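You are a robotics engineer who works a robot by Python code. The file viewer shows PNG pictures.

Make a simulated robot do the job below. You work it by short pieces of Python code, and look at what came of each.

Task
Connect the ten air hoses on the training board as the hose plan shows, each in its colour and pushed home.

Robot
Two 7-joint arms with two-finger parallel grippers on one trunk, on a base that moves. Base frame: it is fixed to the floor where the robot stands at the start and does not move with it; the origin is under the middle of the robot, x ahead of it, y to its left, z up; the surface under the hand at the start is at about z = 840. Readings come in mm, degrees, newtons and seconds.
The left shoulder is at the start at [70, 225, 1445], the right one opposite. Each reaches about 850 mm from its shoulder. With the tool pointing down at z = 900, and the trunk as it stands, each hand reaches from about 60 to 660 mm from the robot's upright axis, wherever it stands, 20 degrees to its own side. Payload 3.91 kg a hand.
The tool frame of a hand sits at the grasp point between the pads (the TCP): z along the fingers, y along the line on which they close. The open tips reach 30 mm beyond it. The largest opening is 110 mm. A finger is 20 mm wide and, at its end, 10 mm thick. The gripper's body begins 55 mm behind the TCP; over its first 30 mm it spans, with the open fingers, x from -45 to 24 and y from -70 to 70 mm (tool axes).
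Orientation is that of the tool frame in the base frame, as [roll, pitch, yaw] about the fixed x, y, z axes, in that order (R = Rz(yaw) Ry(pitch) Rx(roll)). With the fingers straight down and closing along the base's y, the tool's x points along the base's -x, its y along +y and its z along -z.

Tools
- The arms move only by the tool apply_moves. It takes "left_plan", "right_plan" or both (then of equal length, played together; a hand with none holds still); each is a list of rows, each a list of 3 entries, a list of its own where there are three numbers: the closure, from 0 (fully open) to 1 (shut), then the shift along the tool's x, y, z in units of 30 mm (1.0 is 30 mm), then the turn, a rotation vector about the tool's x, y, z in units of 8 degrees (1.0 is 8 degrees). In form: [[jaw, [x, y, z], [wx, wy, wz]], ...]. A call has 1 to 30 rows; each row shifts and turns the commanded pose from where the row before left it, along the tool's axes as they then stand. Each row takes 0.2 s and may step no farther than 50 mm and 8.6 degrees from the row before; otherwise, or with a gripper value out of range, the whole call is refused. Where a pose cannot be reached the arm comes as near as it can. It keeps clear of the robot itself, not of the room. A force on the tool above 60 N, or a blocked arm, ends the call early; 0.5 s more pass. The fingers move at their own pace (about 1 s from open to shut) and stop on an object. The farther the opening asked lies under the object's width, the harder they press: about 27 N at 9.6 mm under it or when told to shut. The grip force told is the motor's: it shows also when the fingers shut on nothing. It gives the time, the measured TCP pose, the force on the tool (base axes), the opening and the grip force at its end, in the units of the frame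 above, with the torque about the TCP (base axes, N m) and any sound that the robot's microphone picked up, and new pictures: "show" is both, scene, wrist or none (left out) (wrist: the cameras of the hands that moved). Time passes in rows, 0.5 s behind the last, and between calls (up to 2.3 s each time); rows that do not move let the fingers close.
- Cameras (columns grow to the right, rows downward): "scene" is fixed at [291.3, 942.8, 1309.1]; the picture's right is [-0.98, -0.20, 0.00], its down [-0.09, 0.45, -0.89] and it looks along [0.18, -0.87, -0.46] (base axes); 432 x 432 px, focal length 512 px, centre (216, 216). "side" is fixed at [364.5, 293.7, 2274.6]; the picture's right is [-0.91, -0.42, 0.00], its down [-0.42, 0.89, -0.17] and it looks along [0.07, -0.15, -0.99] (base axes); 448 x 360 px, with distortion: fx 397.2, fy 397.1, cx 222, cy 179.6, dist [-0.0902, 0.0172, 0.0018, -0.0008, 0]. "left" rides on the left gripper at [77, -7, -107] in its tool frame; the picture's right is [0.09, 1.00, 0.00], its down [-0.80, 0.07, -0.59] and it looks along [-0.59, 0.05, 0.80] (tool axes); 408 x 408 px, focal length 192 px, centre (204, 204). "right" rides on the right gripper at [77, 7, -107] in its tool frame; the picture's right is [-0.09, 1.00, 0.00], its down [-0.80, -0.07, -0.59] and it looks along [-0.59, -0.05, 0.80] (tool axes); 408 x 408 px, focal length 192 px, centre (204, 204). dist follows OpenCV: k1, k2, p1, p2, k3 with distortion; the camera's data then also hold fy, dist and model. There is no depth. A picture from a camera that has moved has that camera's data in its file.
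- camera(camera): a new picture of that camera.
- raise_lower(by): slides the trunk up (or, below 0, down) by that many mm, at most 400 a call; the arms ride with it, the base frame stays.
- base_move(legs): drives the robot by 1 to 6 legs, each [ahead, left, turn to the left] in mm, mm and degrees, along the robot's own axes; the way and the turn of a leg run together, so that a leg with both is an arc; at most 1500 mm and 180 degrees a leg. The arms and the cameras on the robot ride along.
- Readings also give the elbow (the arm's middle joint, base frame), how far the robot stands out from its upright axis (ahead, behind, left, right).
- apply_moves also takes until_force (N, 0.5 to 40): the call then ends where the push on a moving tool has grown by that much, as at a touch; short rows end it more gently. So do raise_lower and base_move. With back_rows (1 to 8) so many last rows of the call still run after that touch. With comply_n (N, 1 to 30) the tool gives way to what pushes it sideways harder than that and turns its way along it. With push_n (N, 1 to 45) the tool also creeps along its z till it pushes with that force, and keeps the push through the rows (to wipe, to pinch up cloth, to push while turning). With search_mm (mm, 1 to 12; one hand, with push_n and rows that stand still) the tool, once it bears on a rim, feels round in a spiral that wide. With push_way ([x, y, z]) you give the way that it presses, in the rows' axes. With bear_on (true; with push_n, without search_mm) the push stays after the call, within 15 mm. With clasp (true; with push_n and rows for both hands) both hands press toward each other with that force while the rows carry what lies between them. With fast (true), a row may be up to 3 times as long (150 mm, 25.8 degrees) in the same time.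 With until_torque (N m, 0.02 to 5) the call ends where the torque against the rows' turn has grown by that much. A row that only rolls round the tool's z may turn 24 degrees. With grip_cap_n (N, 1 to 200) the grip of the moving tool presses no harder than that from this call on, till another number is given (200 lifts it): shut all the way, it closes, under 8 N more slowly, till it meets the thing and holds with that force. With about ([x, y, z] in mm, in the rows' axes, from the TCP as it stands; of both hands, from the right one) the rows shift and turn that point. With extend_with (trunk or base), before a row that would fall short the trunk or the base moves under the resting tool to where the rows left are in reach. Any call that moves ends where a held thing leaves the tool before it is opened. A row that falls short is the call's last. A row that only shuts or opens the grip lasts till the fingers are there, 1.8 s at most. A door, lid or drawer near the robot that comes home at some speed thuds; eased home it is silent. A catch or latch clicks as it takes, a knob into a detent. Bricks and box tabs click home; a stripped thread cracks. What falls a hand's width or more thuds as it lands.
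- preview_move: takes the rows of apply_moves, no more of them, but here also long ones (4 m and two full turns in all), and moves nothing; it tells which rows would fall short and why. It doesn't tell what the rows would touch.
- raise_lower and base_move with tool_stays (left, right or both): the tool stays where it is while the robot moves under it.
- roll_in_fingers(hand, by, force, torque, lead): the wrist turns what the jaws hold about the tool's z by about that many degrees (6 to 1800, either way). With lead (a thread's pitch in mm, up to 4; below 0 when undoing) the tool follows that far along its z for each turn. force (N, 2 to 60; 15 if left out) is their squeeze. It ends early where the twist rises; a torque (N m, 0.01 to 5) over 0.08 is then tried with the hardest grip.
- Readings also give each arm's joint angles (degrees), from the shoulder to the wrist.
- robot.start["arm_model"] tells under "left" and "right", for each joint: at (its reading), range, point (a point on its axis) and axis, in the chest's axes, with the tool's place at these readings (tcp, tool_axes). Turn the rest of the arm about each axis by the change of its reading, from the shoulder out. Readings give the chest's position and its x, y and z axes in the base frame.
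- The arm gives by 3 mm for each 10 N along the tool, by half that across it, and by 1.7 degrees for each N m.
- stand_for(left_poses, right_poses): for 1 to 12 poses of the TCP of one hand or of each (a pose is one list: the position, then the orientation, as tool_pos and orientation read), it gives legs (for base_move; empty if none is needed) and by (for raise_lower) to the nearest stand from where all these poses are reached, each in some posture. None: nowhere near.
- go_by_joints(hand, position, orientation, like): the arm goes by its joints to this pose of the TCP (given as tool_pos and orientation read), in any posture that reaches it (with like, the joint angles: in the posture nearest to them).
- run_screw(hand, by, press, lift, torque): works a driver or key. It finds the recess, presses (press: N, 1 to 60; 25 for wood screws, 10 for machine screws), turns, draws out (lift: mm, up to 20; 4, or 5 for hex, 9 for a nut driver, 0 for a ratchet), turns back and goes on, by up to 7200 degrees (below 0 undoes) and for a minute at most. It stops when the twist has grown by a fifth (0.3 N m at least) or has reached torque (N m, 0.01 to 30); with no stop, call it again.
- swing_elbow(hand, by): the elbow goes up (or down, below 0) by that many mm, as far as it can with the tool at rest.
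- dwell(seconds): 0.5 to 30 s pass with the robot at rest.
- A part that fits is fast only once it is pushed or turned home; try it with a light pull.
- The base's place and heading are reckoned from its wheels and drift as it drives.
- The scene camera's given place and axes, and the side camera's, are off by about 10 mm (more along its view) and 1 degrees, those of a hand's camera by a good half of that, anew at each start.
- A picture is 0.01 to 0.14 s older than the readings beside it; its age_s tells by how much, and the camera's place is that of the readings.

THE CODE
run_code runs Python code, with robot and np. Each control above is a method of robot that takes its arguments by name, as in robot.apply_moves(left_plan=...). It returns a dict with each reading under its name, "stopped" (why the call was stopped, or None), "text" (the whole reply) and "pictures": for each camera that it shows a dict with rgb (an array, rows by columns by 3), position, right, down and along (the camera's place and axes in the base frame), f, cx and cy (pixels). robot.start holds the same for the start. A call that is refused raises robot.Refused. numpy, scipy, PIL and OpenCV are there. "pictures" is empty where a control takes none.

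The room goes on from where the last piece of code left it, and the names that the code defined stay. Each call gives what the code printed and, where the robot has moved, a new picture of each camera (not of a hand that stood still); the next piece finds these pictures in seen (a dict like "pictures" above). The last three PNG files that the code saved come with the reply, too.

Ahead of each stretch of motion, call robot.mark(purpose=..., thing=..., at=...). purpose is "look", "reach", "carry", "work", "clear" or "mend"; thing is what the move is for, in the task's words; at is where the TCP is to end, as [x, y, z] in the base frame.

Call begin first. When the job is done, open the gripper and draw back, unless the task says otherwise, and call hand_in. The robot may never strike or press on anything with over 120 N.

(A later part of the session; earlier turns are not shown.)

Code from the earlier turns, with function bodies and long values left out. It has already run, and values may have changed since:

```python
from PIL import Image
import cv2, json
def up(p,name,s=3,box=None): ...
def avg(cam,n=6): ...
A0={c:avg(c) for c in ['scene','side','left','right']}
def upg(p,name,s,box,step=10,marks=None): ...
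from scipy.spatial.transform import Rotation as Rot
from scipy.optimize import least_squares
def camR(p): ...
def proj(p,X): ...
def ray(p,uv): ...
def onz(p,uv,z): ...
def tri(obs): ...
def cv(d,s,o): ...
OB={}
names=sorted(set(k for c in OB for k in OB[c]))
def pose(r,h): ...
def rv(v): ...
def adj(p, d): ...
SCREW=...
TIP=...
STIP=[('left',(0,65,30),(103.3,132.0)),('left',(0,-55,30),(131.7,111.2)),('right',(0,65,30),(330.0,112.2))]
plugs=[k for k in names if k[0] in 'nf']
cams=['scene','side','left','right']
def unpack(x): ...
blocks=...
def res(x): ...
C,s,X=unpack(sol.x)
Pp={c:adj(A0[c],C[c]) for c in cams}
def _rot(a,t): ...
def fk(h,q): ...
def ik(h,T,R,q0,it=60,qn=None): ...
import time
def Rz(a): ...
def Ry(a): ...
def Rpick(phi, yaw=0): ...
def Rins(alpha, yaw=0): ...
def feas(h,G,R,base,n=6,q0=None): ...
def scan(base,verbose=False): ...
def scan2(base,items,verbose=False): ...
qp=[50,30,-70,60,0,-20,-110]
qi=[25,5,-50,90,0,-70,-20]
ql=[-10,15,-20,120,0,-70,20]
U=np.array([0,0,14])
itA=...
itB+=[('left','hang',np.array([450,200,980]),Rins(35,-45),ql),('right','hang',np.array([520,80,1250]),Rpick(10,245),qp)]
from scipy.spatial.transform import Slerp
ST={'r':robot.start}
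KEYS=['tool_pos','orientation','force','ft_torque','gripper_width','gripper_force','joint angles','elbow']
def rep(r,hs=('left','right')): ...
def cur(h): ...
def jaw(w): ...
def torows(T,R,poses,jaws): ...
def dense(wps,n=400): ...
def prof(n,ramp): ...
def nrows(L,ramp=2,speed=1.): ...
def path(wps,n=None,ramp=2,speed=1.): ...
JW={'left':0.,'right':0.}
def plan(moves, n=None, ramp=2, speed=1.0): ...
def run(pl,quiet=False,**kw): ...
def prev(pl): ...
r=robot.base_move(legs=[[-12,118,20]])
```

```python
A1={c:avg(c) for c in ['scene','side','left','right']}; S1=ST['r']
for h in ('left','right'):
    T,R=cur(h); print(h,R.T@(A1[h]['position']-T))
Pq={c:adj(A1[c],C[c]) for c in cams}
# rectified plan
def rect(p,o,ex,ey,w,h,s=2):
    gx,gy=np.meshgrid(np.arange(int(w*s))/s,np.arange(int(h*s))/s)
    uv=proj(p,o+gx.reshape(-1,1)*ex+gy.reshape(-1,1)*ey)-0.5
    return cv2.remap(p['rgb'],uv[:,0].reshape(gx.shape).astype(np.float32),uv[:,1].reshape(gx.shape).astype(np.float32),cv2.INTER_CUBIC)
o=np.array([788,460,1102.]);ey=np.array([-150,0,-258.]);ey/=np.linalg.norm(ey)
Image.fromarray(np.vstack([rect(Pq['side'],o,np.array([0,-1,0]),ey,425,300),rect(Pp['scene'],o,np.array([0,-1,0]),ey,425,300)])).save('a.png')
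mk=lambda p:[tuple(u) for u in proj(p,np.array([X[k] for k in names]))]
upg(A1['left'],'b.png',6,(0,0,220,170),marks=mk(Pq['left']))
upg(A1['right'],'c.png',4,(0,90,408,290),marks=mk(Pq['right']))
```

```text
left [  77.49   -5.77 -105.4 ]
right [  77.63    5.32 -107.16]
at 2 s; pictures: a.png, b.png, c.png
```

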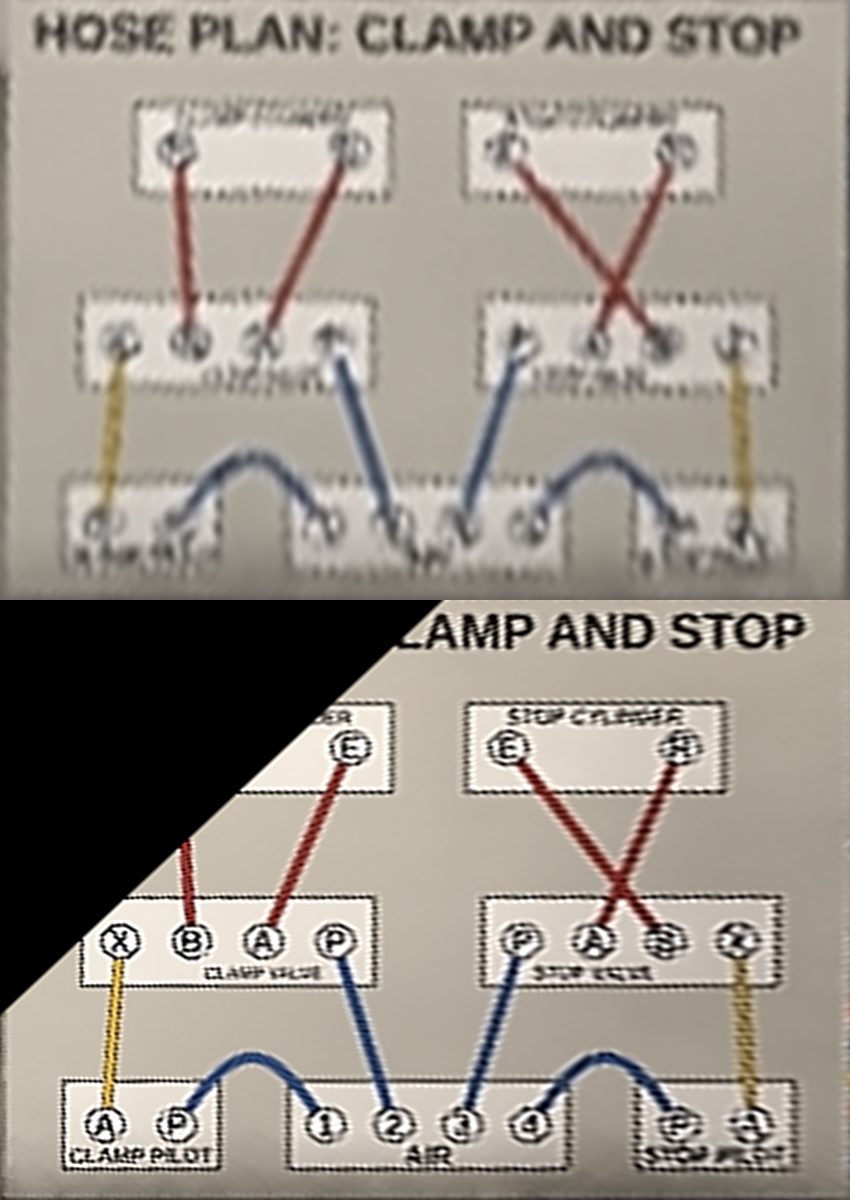

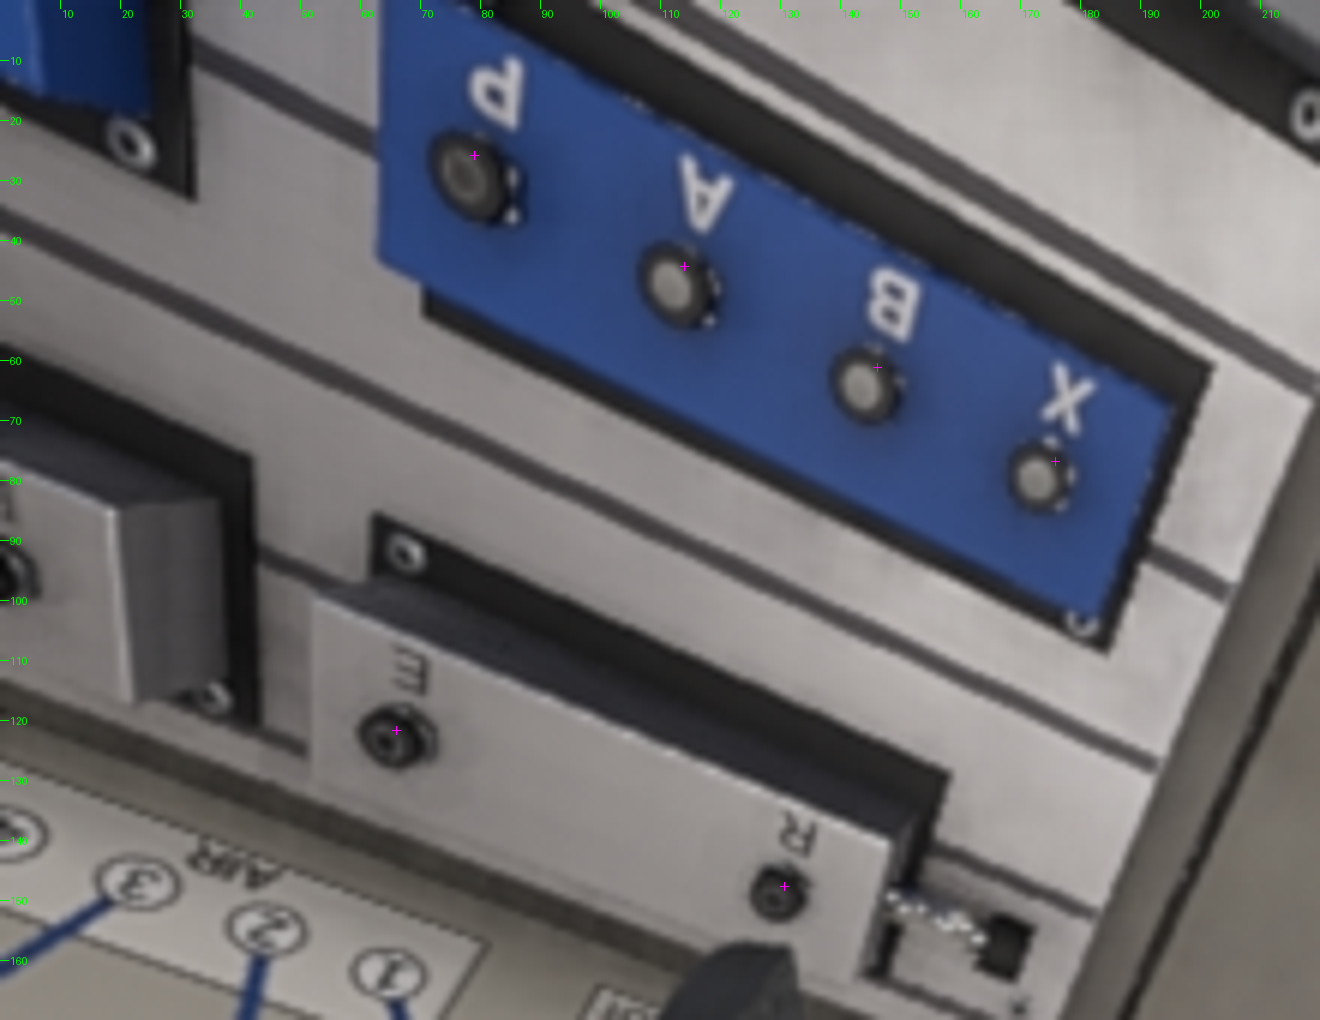

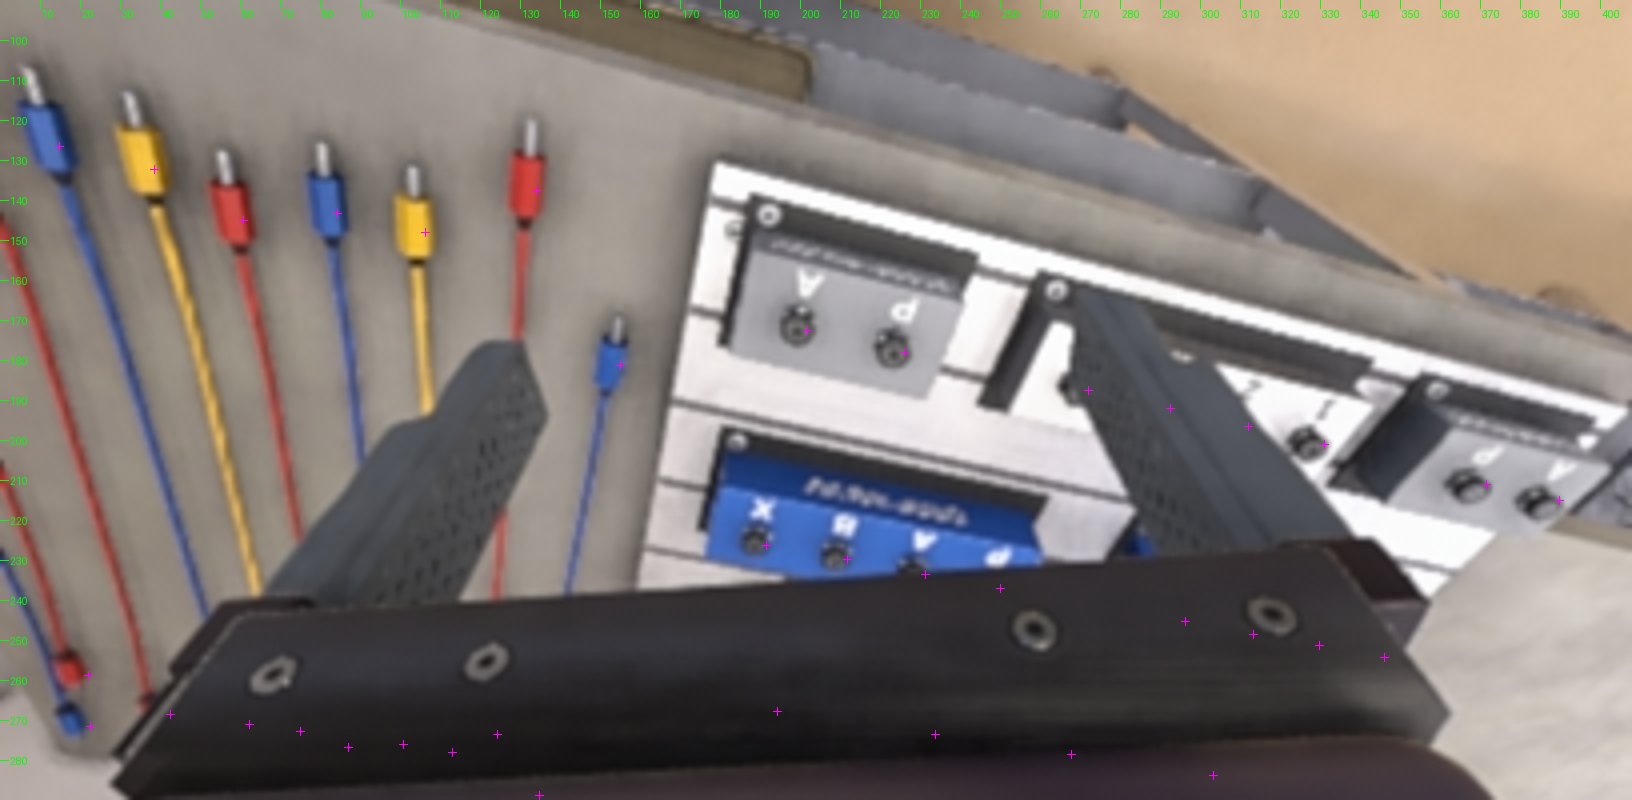

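```python
VIEWS=[dict(cam=c,p=A0[c],obs=dict(OB[c]),fr=0,w=0.4) for c in cams]
VIEWS.append(dict(cam='left',p=A1['left'],fr=1,w=0.4,obs=cv(dict(CV_P=(464,175),CV_A=(672,285),CV_B=(862,386),CV_X=(1038,480),CC_E=(389,740),CC_R=(777,897)),6,(0,0))))
VIEWS.append(dict(cam='right',p=A1['right'],fr=1,w=0.4,obs=cv(dict(SP_A=(797,330),SP_P=(893,352),A1=(1310,445),CP_P=(1473,489),CP_A=(1545,504),SV_X=(755,545),SV_B=(835,559),n0=(611,365),n1=(527,186),n2=(414,228),n3=(327,206),n4=(231,214),n5=(142,161),n6=(47,138)),4,(0,90))))
NOM={'left':np.array([77.3,-6.7,-106.7]),'right':np.array([77.3,6.7,-106.7])}
def mountR(h):
    s=1 if h=='left' else -1
    M=np.array([[0.0872*s,0.9962,0],[-0.8015,0.0701*s,-0.5939],[-0.5917,0.0518*s,0.8045]]).T
    u,_,vt=np.linalg.svd(M);return u@vt
def toolcam(h,d):   # camera in the tool frame
    R=mountR(h);p=dict(position=NOM[h],right=R[:,0],down=R[:,1],along=R[:,2],f=191.8,cx=204.,cy=204.)
    return adj(p,d)
def shiftcam(p,g):
    q=dict(p);B=Rz(g[2]);q['position']=B@p['position']+[g[0],g[1],0]
    for k in('right','down','along'): q[k]=B@np.array(p[k])
    return q
BA=dict(C=C,s=s,X=X,g=np.zeros(3))
XZ=[]   # (name, measured point, sigma) from touch
STIP=[(pose(robot.start,h)[0]+pose(robot.start,h)[1]@np.array(a),uv,0) for h,a,uv in STIP] if len(STIP[0][0])!=3 or isinstance(STIP[0][0],str) else STIP
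def bundle(verbose=True):
    global X,C
    hv=[i for i,v in enumerate(VIEWS) if v['cam'] in('left','right')]
    nn=len(names);o=30+3*nn
    def un(x): return {c:x[6*i:6*i+6] for i,c in enumerate(cams)},x[24:27],x[27:30],{k:x[30+3*i:33+3*i] for i,k in enumerate(names)},{i:x[o+6*j:o+6*j+6] for j,i in enumerate(hv)}
    def res(x,show=False):
        C,s,g,X,N=un(x);r=[g/[4,4,.4]]
        for c in cams: r.append(C[c]/((10,10,14,.9,.9,.9) if c in('scene','side') else (4,4,6,.6,.6,.6)))
        for i,v in enumerate(VIEWS):
            p=adj(v['p'],C[v['cam']])
            if i in N:
                p=adj(p,N[i]); r.append(N[i]/[.6,.6,.6,.1,.1,.1])
                if v['fr']==0: p=shiftcam(p,g)
            ks=list(v['obs']);e=proj(p,np.array([X[k] for k in ks]))-np.array([v['obs'][k] for k in ks]);r.append(e.ravel()/v['w'])
            if show: print(i,v['cam'],'rms',np.sqrt((e**2).mean()).round(2),'max',ks[np.abs(e).max(1).argmax()],np.abs(e).max().round(2),N.get(i,''))
        for h in('left','right'):
            p=toolcam(h,C[h]);S=np.array([[24,y,s[2]] for y in(-s[0],-s[1],s[1],s[0])])
            e1=(proj(p,S)-np.array(SCREW[h]));e2=proj(p,np.array([a for a,uv in TIP[h]]))-np.array([uv for a,uv in TIP[h]])
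            r+=[e1.ravel()/1.0,e2.ravel()/1.0]
            if show: print(h,'screws',e1.ravel().round(1),'tips',e2.ravel().round(1))
        p=adj(A0['scene'],C['scene'])
        for Q,uv,fr in STIP:
            if fr==0: Q=Rz(g[2])@Q+[g[0],g[1],0]
            r.append((proj(p,Q)[0]-uv)/0.8)
        zs=np.array([X[k][2] for k in plugs]); r+=[(zs-zs.mean())/0.3,[(zs.mean()-ZP[0])/ZP[1]]]
        for b in blocks:
            z=np.array([X[k][2] for k in b]); r.append((z-z.mean())/0.2)
        for b in [blocks[1][4:],blocks[1][:4],blocks[3]]:
            r.append((np.diff(np.array([X[k] for k in b]),2,axis=0)/0.2).ravel())
        for k,Q,sg in XZ: r.append((X[k]-Q)/sg)
        return np.concatenate(r)
    x0=np.concatenate([BA['C'][c] for c in cams]+[BA['s'],BA['g']]+[BA['X'][k] for k in names]+[np.zeros(6*len(hv))])
    sol=least_squares(res,x0,loss='soft_l1',f_scale=2,max_nfev=15)
    C,s_,g,X,N=un(sol.x);BA.update(C=C,s=s_,g=g,X=X,N=N)
    if verbose:
        res(sol.x,True);print('cost',sol.cost*2,'g',g,'s',s_)
        for c in cams: print(c,C[c])
ZP=[847,4]
t0=time.time();bundle();print(time.time()-t0)
for k in ['CV_X','CP_A','CC_R','SP_A','f2','n2','f9']: print(k,X[k])
GP={'right':np.array([-6.35,0,24.75]),'left':np.array([-2.,0,23])}
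def tcp(h,G,R): return np.array(G,float)-R@GP[h]
Rp=Rpick(55,180);Tp=tcp('right',X['f2'],Rp)
Rl=Rins(35,-45);Tl=tcp('left',[440,170,1010],Rl)
DZ=np.array([0,0,130])
pl=plan({'right':([(np.array([430,-10,1110]),Rpick(25,-80)),(Tp+[-70,0,75]+DZ,Rp)],jaw(24)),'left':([(Tl+DZ,Rl)],jaw(50))});prev(pl)
pl2=plan({'right':([(np.array([430,-10,1110]),Rpick(25,100)),(Tp+[-70,0,75]+DZ,Rp)],jaw(24)),'left':([(Tl+DZ,Rl)],jaw(50))});r=prev(pl2);print(r.keys())
```

```text
0 scene rms 0.16 max SC_R 0.49 
1 side rms 0.12 max SP_P 0.37 
2 left rms 0.14 max SC_E 0.32 [ 0.04  0.47 -0.33 -0.05  0.06 -0.01]
3 right rms 0.22 max n3 0.53 [-0.27 -0.33  0.11  0.02 -0.04  0.08]
4 left rms 0.15 max CC_R 0.44 [-0.33 -0.23 -0.41  0.05 -0.09  0.  ]
5 right rms 0.13 max n0 0.28 [ 0.45  0.34  0.12 -0.04  0.07 -0.04]
left screws [ 0.3 -0.2 -0.  -0.2 -0.1  0.2  0.1  0.1] tips [ 0.6 -0.2 -0.4 -0.2  1.2  0.3 -1.3  0.2]
right screws [-0.1  0.6  0.1  0.4  0.1 -0.4  0.1 -0.3] tips [-1.  -0.6  0.1 -0.2  0.8 -0.1 -0.7  0.3]
cost 56.64394202893308 g [ 0.88 -1.36 -0.34] s [ 44.82  24.61 -63.87]
scene [ 1.52  0.51 -9.44  0.04 -0.2  -0.13]
side [ -1.35  -4.89 -11.6    0.51   0.94   0.37]
left [ 0.99  4.8  -0.   -0.29 -0.12  0.17]
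right [ 3.39  0.33 -1.87 -0.47  0.06  0.28]
8.742861032485962
CV_X [449.15 435.75 899.98]
CP_A [335.16 444.36 896.2 ]
CC_R [568.49 402.73 905.45]
SP_A [333.86  84.67 896.23]
f2 [759.11 -82.28 846.86]
n2 [352.84 -79.85 846.91]
f9 [ 786.5  -330.82  846.86]
27 rows: left hand would fall short: row 2, 4, 5, 6, 7, 8, 9, 10, 11, 12, 13, 14, 15, 16 (row 2: the arm would meet the robot's body; short by 9.0 mm and 2.0 degrees; another posture of the arm reaches the last pose; with extend_with the robot looks for a place from which the rows are in reach)
right hand would fall short: row 3, 4, 5, 6, 9, 10, 11, 12, 13, 14, 15, 16, 17, 18, 19, 20, 21, 22, 23, 24, 25, 26, 27 (row 3: the arm would meet the robot's body; short by 9.0 mm and 5.0 degrees; another posture of the arm reaches the last pose; with extend_with the robot looks for a place from which the rows are in reach)
23 rows: left hand would fall short: row 2, 3, 4, 5, 6, 7, 8, 9, 12, 13, 16 (row 2: the arm would meet the robot's body; short by 10.0 mm and 2.0 degrees; another posture of the arm reaches the last pose; with extend_with the robot looks for a place from which the rows are in reach)
right hand would fall short: row 1, 2, 3, 4, 5, 6, 7, 8, 9, 10, 11, 12, 13, 14, 15, 16 (row 1: the arm would meet the robot's body; short by 5.0 mm and 2.0 degrees; another posture of the arm reaches the last pose; with extend_with the robot looks for a place from which the rows are in reach)
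dict_keys(['stopped', 'text', 'left hand would fall short', 'right hand would fall short', 'pictures'])
at 2 s; pictures: scene, side
```

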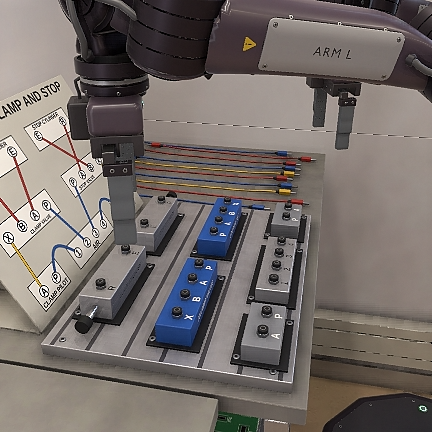

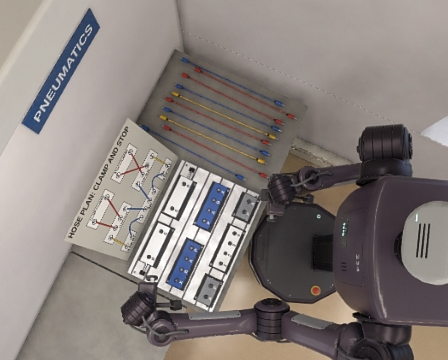

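```python
def short(pl):
    r=robot.preview_move(**{k:v[:30] for k,v in pl.items()});return len(next(iter(pl.values()))),r['text']
Tpre=Tp+[-70,0,75]+DZ
for nm,w in [('a',[(np.array([400,60,1059]),Rpick(0,20))]),('b',[(np.array([400,-50,1059]),Rpick(0,20))]),('c',[(np.array([271,73,1059]),Rpick(0,100))]),('d',[(np.array([271,73,1059]),Rpick(0,-60))]),
   ('e',[(np.array([480,-30,1070]),Rins(30,20)),(np.array([600,-70,1060]),Rins(45,10))]),
   ('f',[(np.array([480,-30,1070]),Rins(30,20)@Rz(-70)),(Tpre,Rp)]),('g',[(np.array([480,-30,1070]),Rins(30,20)@Rz(70)),(Tpre,Rp)])]:
    print(nm,short(plan({'right':(w,jaw(24))})))
for nm,w in [('a',[(Tl+DZ,Rl)]),('b',[(np.array([400,450,1099]),Rins(20,0))]),('c',[(np.array([400,420,1099]),Rins(20,0)),(Tl+DZ,Rl)]),('d',[(np.array([400,300,1099]),Rins(35,-30))])]:
    print(nm,short(plan({'left':(w,jaw(50))})))
```

```text
a (5, "right hand would fall short: row 1, 2, 3, 4, 5 (row 1: the arm would meet the robot's body; short by 13.0 mm and 0.0 degrees; another posture of the arm reaches the last pose; with extend_with the robot looks for a place from which the rows are in reach)")
b (6, "right hand would fall short: row 1, 2, 3, 4, 5, 6 (row 1: the arm would meet the robot's body; short by 13.0 mm and 0.0 degrees; another posture of the arm reaches the last pose; with extend_with the robot looks for a place from which the rows are in reach)")
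c (12, "right hand would fall short: row 2, 3, 4, 5, 6, 7, 8, 9, 10, 11 (row 2: the arm would meet the robot's body; short by 0.0 mm and 5.0 degrees; another posture of the arm reaches the last pose; with extend_with the robot looks for a place from which the rows are in reach)")
d (12, 'every row is in reach')
e (10, "right hand would fall short: row 4, 6, 7, 8, 9, 10 (row 4: the arm would meet the robot's body; short by 12.0 mm and 1.0 degrees; another posture of the arm reaches the last pose; with extend_with the robot looks for a place from which the rows are in reach)")
f (23, "right hand would fall short: row 1, 2, 3, 4, 5, 6, 7, 8, 9, 10, 11, 12, 13, 14, 15, 16, 17, 18, 19, 20, 21, 22, 23 (row 1: the arm would meet the robot's body; short by 7.0 mm and 2.0 degrees; another posture of the arm reaches the last pose; with extend_with the robot looks for a place from which the rows are in reach)")
g (27, "right hand would fall short: row 5, 8, 10, 11, 12, 13, 14, 15, 16, 17, 18, 19, 20, 21, 22, 23, 24, 25, 26 (row 5: the arm would meet the robot's body; short by 17.0 mm and 5.0 degrees; another posture of the arm reaches the last pose; with extend_with the robot looks for a place from which the rows are in reach)")
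a (11, "left hand would fall short: row 1, 2, 3, 4, 5 (row 1: the arm would meet the robot's body; short by 11.0 mm and 2.0 degrees; another posture of the arm reaches the last pose; with extend_with the robot looks for a place from which the rows are in reach)")
b (6, "left hand would fall short: row 1, 2, 3, 4, 5, 6 (row 1: the arm would meet the robot's body; short by 7.0 mm and 2.0 degrees; another posture of the arm reaches the last pose; with extend_with the robot looks for a place from which the rows are in reach)")
c (12, "left hand would fall short: row 1, 2, 3, 4, 6 (row 1: the arm would meet the robot's body; short by 12.0 mm and 3.0 degrees; another posture of the arm reaches the last pose; with extend_with the robot looks for a place from which the rows are in reach)")
d (10, "left hand would fall short: row 1, 2, 3, 4, 5, 6, 10 (row 1: the arm would meet the robot's body; short by 8.0 mm and 2.0 degrees; another posture of the arm reaches the last pose; with extend_with the robot looks for a place from which the rows are in reach)")
at 2 s; pictures: scene, side
```

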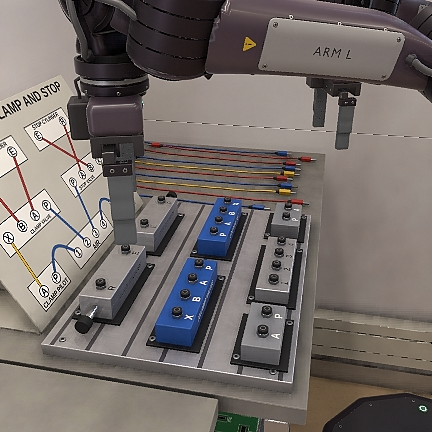

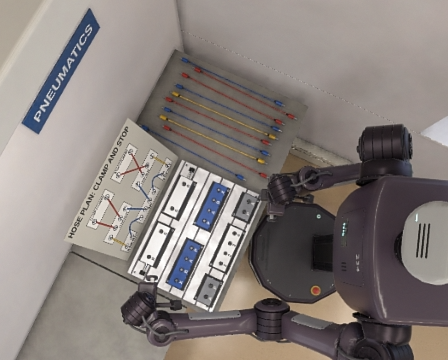

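```python
def chest(r=None):
    r=r or ST['r'];M=np.array(r['chest axes']).T;u,_,vt=np.linalg.svd(M);return np.array(r['chest position']),u@vt
def wfk(h,q,dz=0):
    c,B=chest();c=c+[0,0,dz];t,r,pts,ax=fk(h,q);return c+B@t,B@r,pts@B.T+c
def wik(h,T,R,q0,dz=0,it=15):
    c,B=chest();c=c+[0,0,dz];q=np.array(q0,float)
    for k in range(3):
        q,e,pts=ik(h,B.T@(T-c),B.T@R,q,it=it)
        if e<0.05:break
    return q,e
def eul(R): return [float(v) for v in Rot.from_matrix(R).as_euler('xyz',degrees=True)]
qr,e=wik('right',Tpre,Rp,[35,55,-62,70,0,-25,-95]);print(qr,e,wfk('right',qr)[2][3])
Tl=tcp('left',[430,200,1010],Rl)
ql_,e=wik('left',Tl+DZ,Rl,[35,30,-55,105,-50,-55,70]);print(ql_,e,wfk('left',ql_)[2][3])
for h,q in(('right',qr),('left',ql_)):
    q0=np.array(ST['r'][h+'_joint angles'])
    for u in np.linspace(0,1,7):
        t,r,pts=wfk(h,q0+(q-q0)*u);print(h,t.round(),r[:,2],pts[3].round(),pts[5].round())
```

```text
[ 30.97  66.56 -59.41  92.83  -3.33 -40.26 -89.05] 2.820056756871305e-13 [ 274.18 -299.6  1334.47]
[ 42.41  17.65 -46.45 102.56 -79.82 -38.41  75.57] 2.7021999844032696e-13 [ 124.46  491.99 1239.31]
right [ 269.   71. 1059.] [ 0. -0. -1.] [ -10. -144. 1178.] [ 269.   71. 1249.]
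right [ 322.  105. 1042.] [ 0.2   0.04 -0.98] [  56. -173. 1166.] [ 284.   97. 1228.]
right [ 377.  120. 1026.] [ 0.36  0.07 -0.93] [ 122. -200. 1172.] [ 307.  107. 1202.]
right [ 440.  111. 1013.] [ 0.51  0.08 -0.86] [ 182. -226. 1196.] [ 344.   95. 1176.]
right [ 515.   75. 1011.] [ 0.63  0.08 -0.77] [ 230. -251. 1234.] [ 395.   60. 1158.]
right [ 596.   10. 1028.] [ 0.73  0.05 -0.68] [ 262. -275. 1282.] [ 457.    1. 1157.]
right [ 672.  -82. 1071.] [ 0.82 -0.   -0.57] [ 274. -300. 1334.] [ 517.  -82. 1180.]
left [ 478.  494. 1100.] [ 0.  0. -1.] [ 159.  390. 1225.] [ 477.  494. 1290.]
left [ 521.  489. 1147.] [ 0.26  0.12 -0.96] [ 156.  407. 1226.] [ 472.  466. 1329.]
left [ 551.  455. 1188.] [ 0.48  0.14 -0.87] [ 152.  425. 1228.] [ 459.  429. 1353.]
left [ 559.  398. 1213.] [ 0.62  0.05 -0.78] [ 147.  442. 1230.] [ 441.  388. 1361.]
left [ 541.  328. 1215.] [ 0.66 -0.1  -0.74] [ 140.  459. 1233.] [ 415.  348. 1356.]
left [ 494.  261. 1194.] [ 0.59 -0.27 -0.76] [ 133.  476. 1236.] [ 382.  314. 1339.]
left [ 420.  210. 1158.] [ 0.41 -0.41 -0.82] [ 124.  492. 1239.] [ 342.  288. 1313.]
at 2 s; pictures: none, as the robot has not moved
```

```python
qr,e=wik('right',Tpre,Rp,[25,52,-50,90,0,-45,-105]);print(qr,e,wfk('right',qr)[2][3])
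Rl=Rins(35,-30);Tl=tcp('left',[430,200,1010],Rl)
ql_,e=wik('left',Tl+DZ,Rl,[35,20,-50,105,-45,-60,65]);print(ql_,e,wfk('left',ql_)[2][3])
robot.mark(purpose='reach',thing='yellow hose',at=list(Tpre))
r=robot.go_by_joints(hand='right',position=list(Tpre),orientation=eul(Rp),like=list(qr));rep(r,['right'])
robot.mark(purpose='reach',thing='yellow hose',at=list(Tl+DZ))
r=robot.go_by_joints(hand='left',position=list(Tl+DZ),orientation=eul(Rl),like=list(ql_));rep(r,['left'])
A2={c:avg(c,4) for c in ['scene','left','right']};S2=r
Pq={c:adj(A2[c],C[c]) for c in A2}
upg(A2['left'],'b.png',4,(0,0,408,260),marks=mk(Pq['left']))
upg(A2['right'],'c.png',4,(0,0,408,260),marks=mk(Pq['right']))
```

```text
[ 19.19  62.62 -43.64  92.83  -3.54 -40.55 -97.09] 2.8929438346469307e-13 [ 257.05 -296.94 1307.99]
[ 35.64  11.7  -41.92 105.29 -84.   -55.03  88.09] 4.788909011998351e-11 [ 114.59  457.15 1212.09]
t 5.7 stopped None chest [-26.1, 114.0, 1445.0]
right pos=[672.5, -82.2, 1071.4] orient=[179.9, -54.9, 0.4] force=[0.4, 0.5, 0.3] torque=[-0.01, -0.02, 0.03] width=110.2 force=0.0 joint =[19.5, 63.9, -44.9, 94.3, -3.0, -41.2, -96.2] elbow=[256.7, -301.2, 1313.1]
t 8.3 stopped None chest [-26.4, 113.5, 1445.1]
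left pos=[419.7, 206.9, 1156.8] orient=[-179.8, 35.0, 150.4] force=[0.1, -1.1, 0.0] torque=[0.02, 0.0, 0.03] width=109.9 force=0.0 joint =[42.3, 17.6, -50.6, 107.2, -78.5, -49.1, 93.2] elbow=[125.4, 491.1, 1240.4]
at 8 s; pictures: scene, right, left, side, b.png, c.png
```

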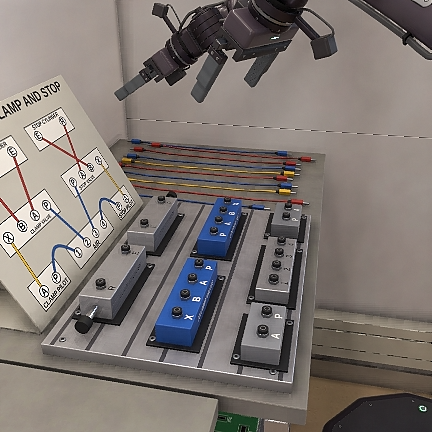

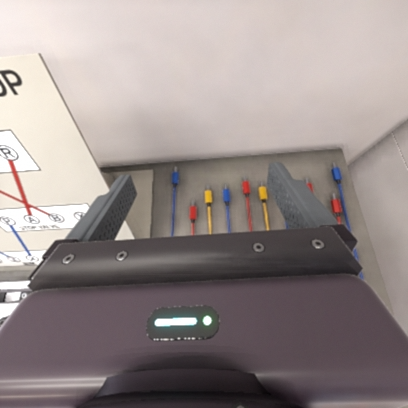

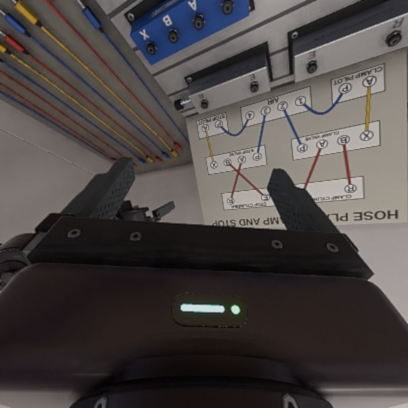

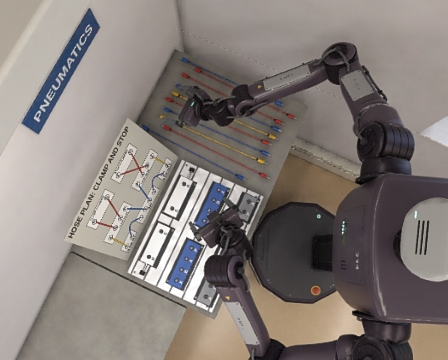

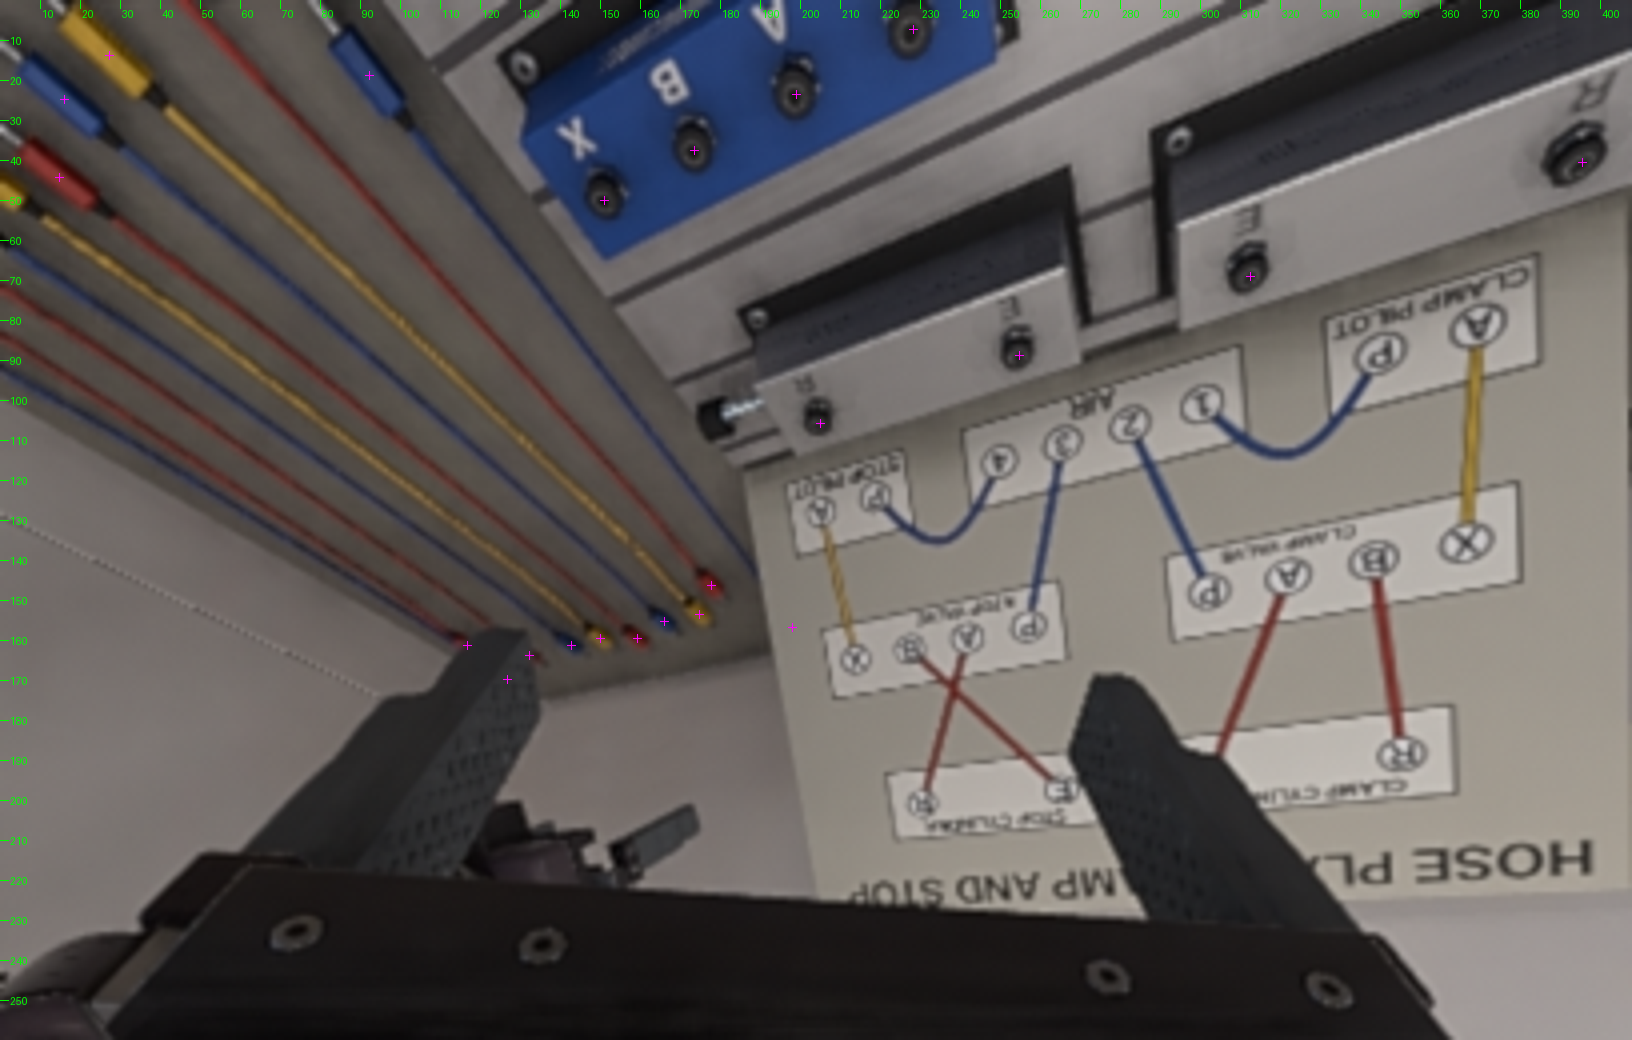

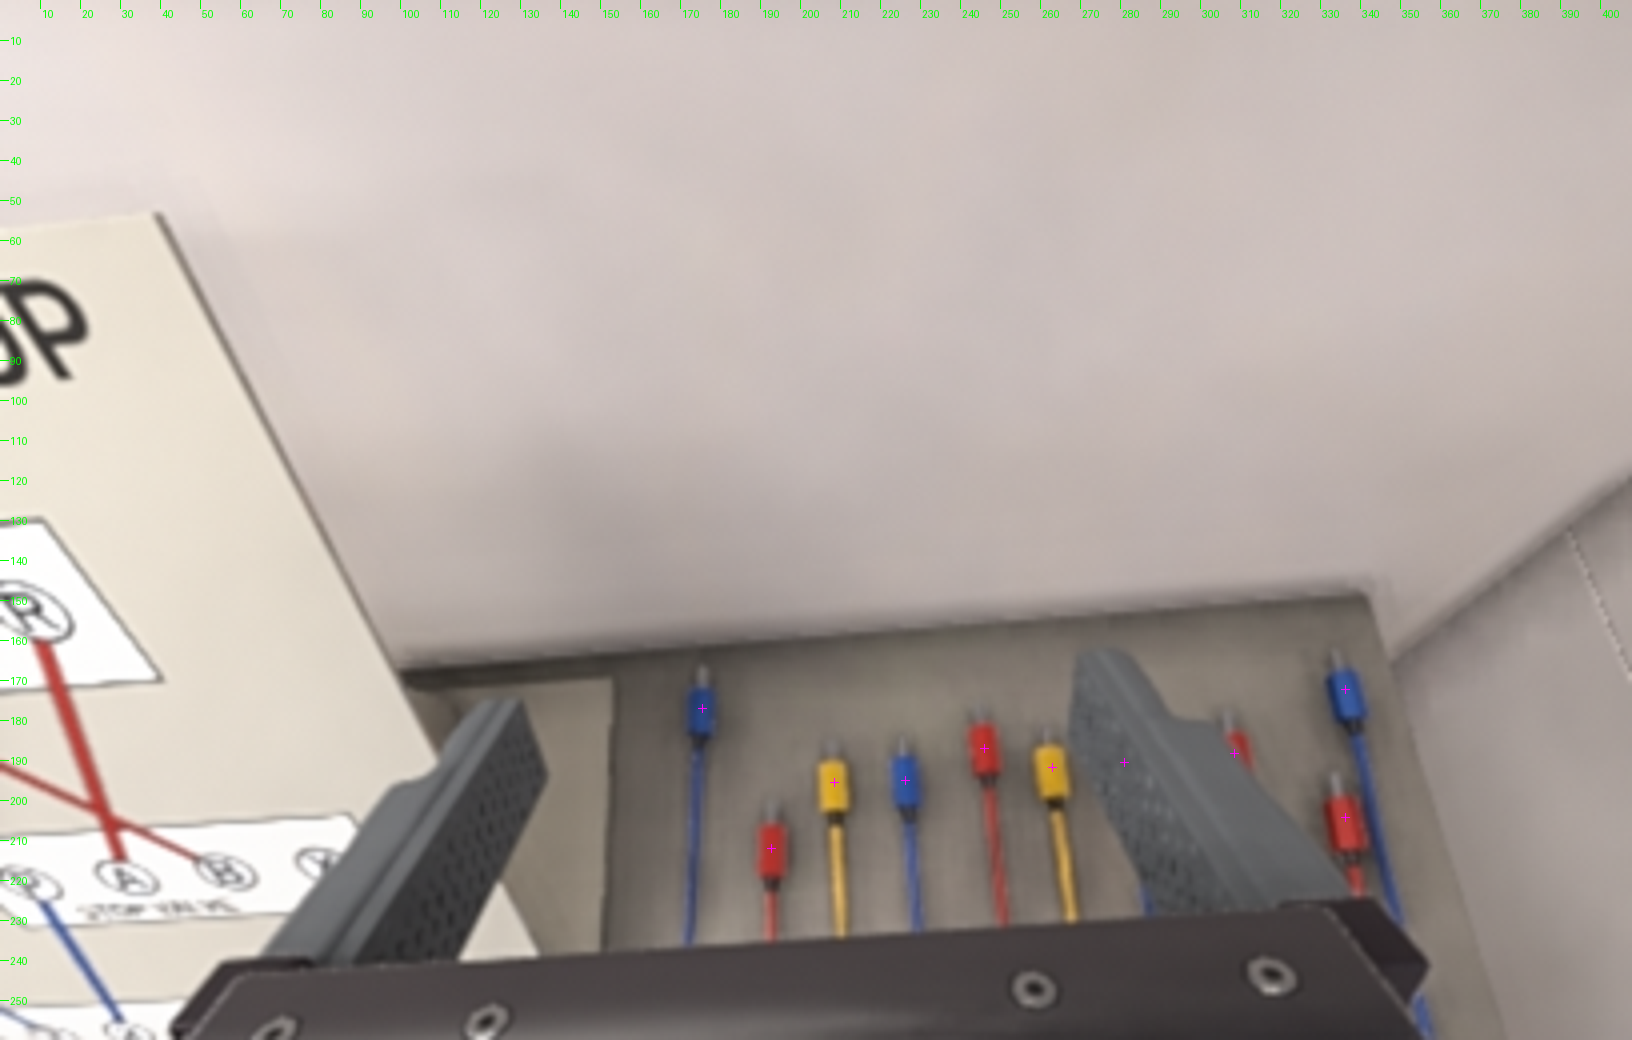

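```python
VIEWS.append(dict(cam='left',p=A2['left'],fr=1,w=0.4,obs=cv(dict(SV_X=(603,200),SV_B=(693,151),SV_A=(795,96),SV_P=(910,33),SC_R=(818,422),SC_E=(1018,355),CC_E=(1247,277),CC_R=(1579,163),n0=(367,74),n2=(108,57),n3=(63,97),n4=(59,174)),4,(0,0))))
VIEWS.append(dict(cam='right',p=A2['right'],fr=1,w=0.4,obs=cv(dict(f0=(701,711),f1=(772,851),f2=(834,786),f3=(905,781),f4=(985,749),f5=(1052,772),f8=(1344,822),f9=(1347,694)),4,(0,0))))
robot.mark(purpose='reach',thing='yellow hose',at=list(Tpre-DZ))
r=robot.raise_lower(by=-130);rep(r)
A3={c:avg(c,4) for c in ['scene','left','right']};S3=r
Pq={c:adj(A3[c],C[c]) for c in A3}
upg(A3['left'],'b.png',4,(0,0,408,260),marks=mk(Pq['left']))
upg(A3['right'],'c.png',6,(100,90,360,250),marks=mk(Pq['right']))
upg(A3['scene'],'a.png',4,(80,20,400,260),marks=mk(Pq['scene']))
```

```text
t 10.4 stopped None chest [-27.1, 113.6, 1314.1]
left pos=[418.7, 207.1, 1028.5] orient=[-179.8, 35.0, 150.4] force=[-0.8, -0.8, -0.5] torque=[-0.01, 0.04, -0.02] width=109.9 force=0.1 joint =[42.6, 17.5, -50.7, 107.3, -78.7, -49.0, 93.6] elbow=[125.3, 489.8, 1110.4]
right pos=[672.7, -82.0, 942.6] orient=[179.9, -55.0, 0.3] force=[-0.6, 1.0, 0.4] torque=[-0.02, -0.01, 0.01] width=110.2 force=0.0 joint =[18.8, 63.5, -43.9, 94.3, -3.2, -41.4, -96.7] elbow=[253.5, -297.9, 1180.9]
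at 10 s; pictures: scene, right, left, side, b.png, c.png, a.png
```

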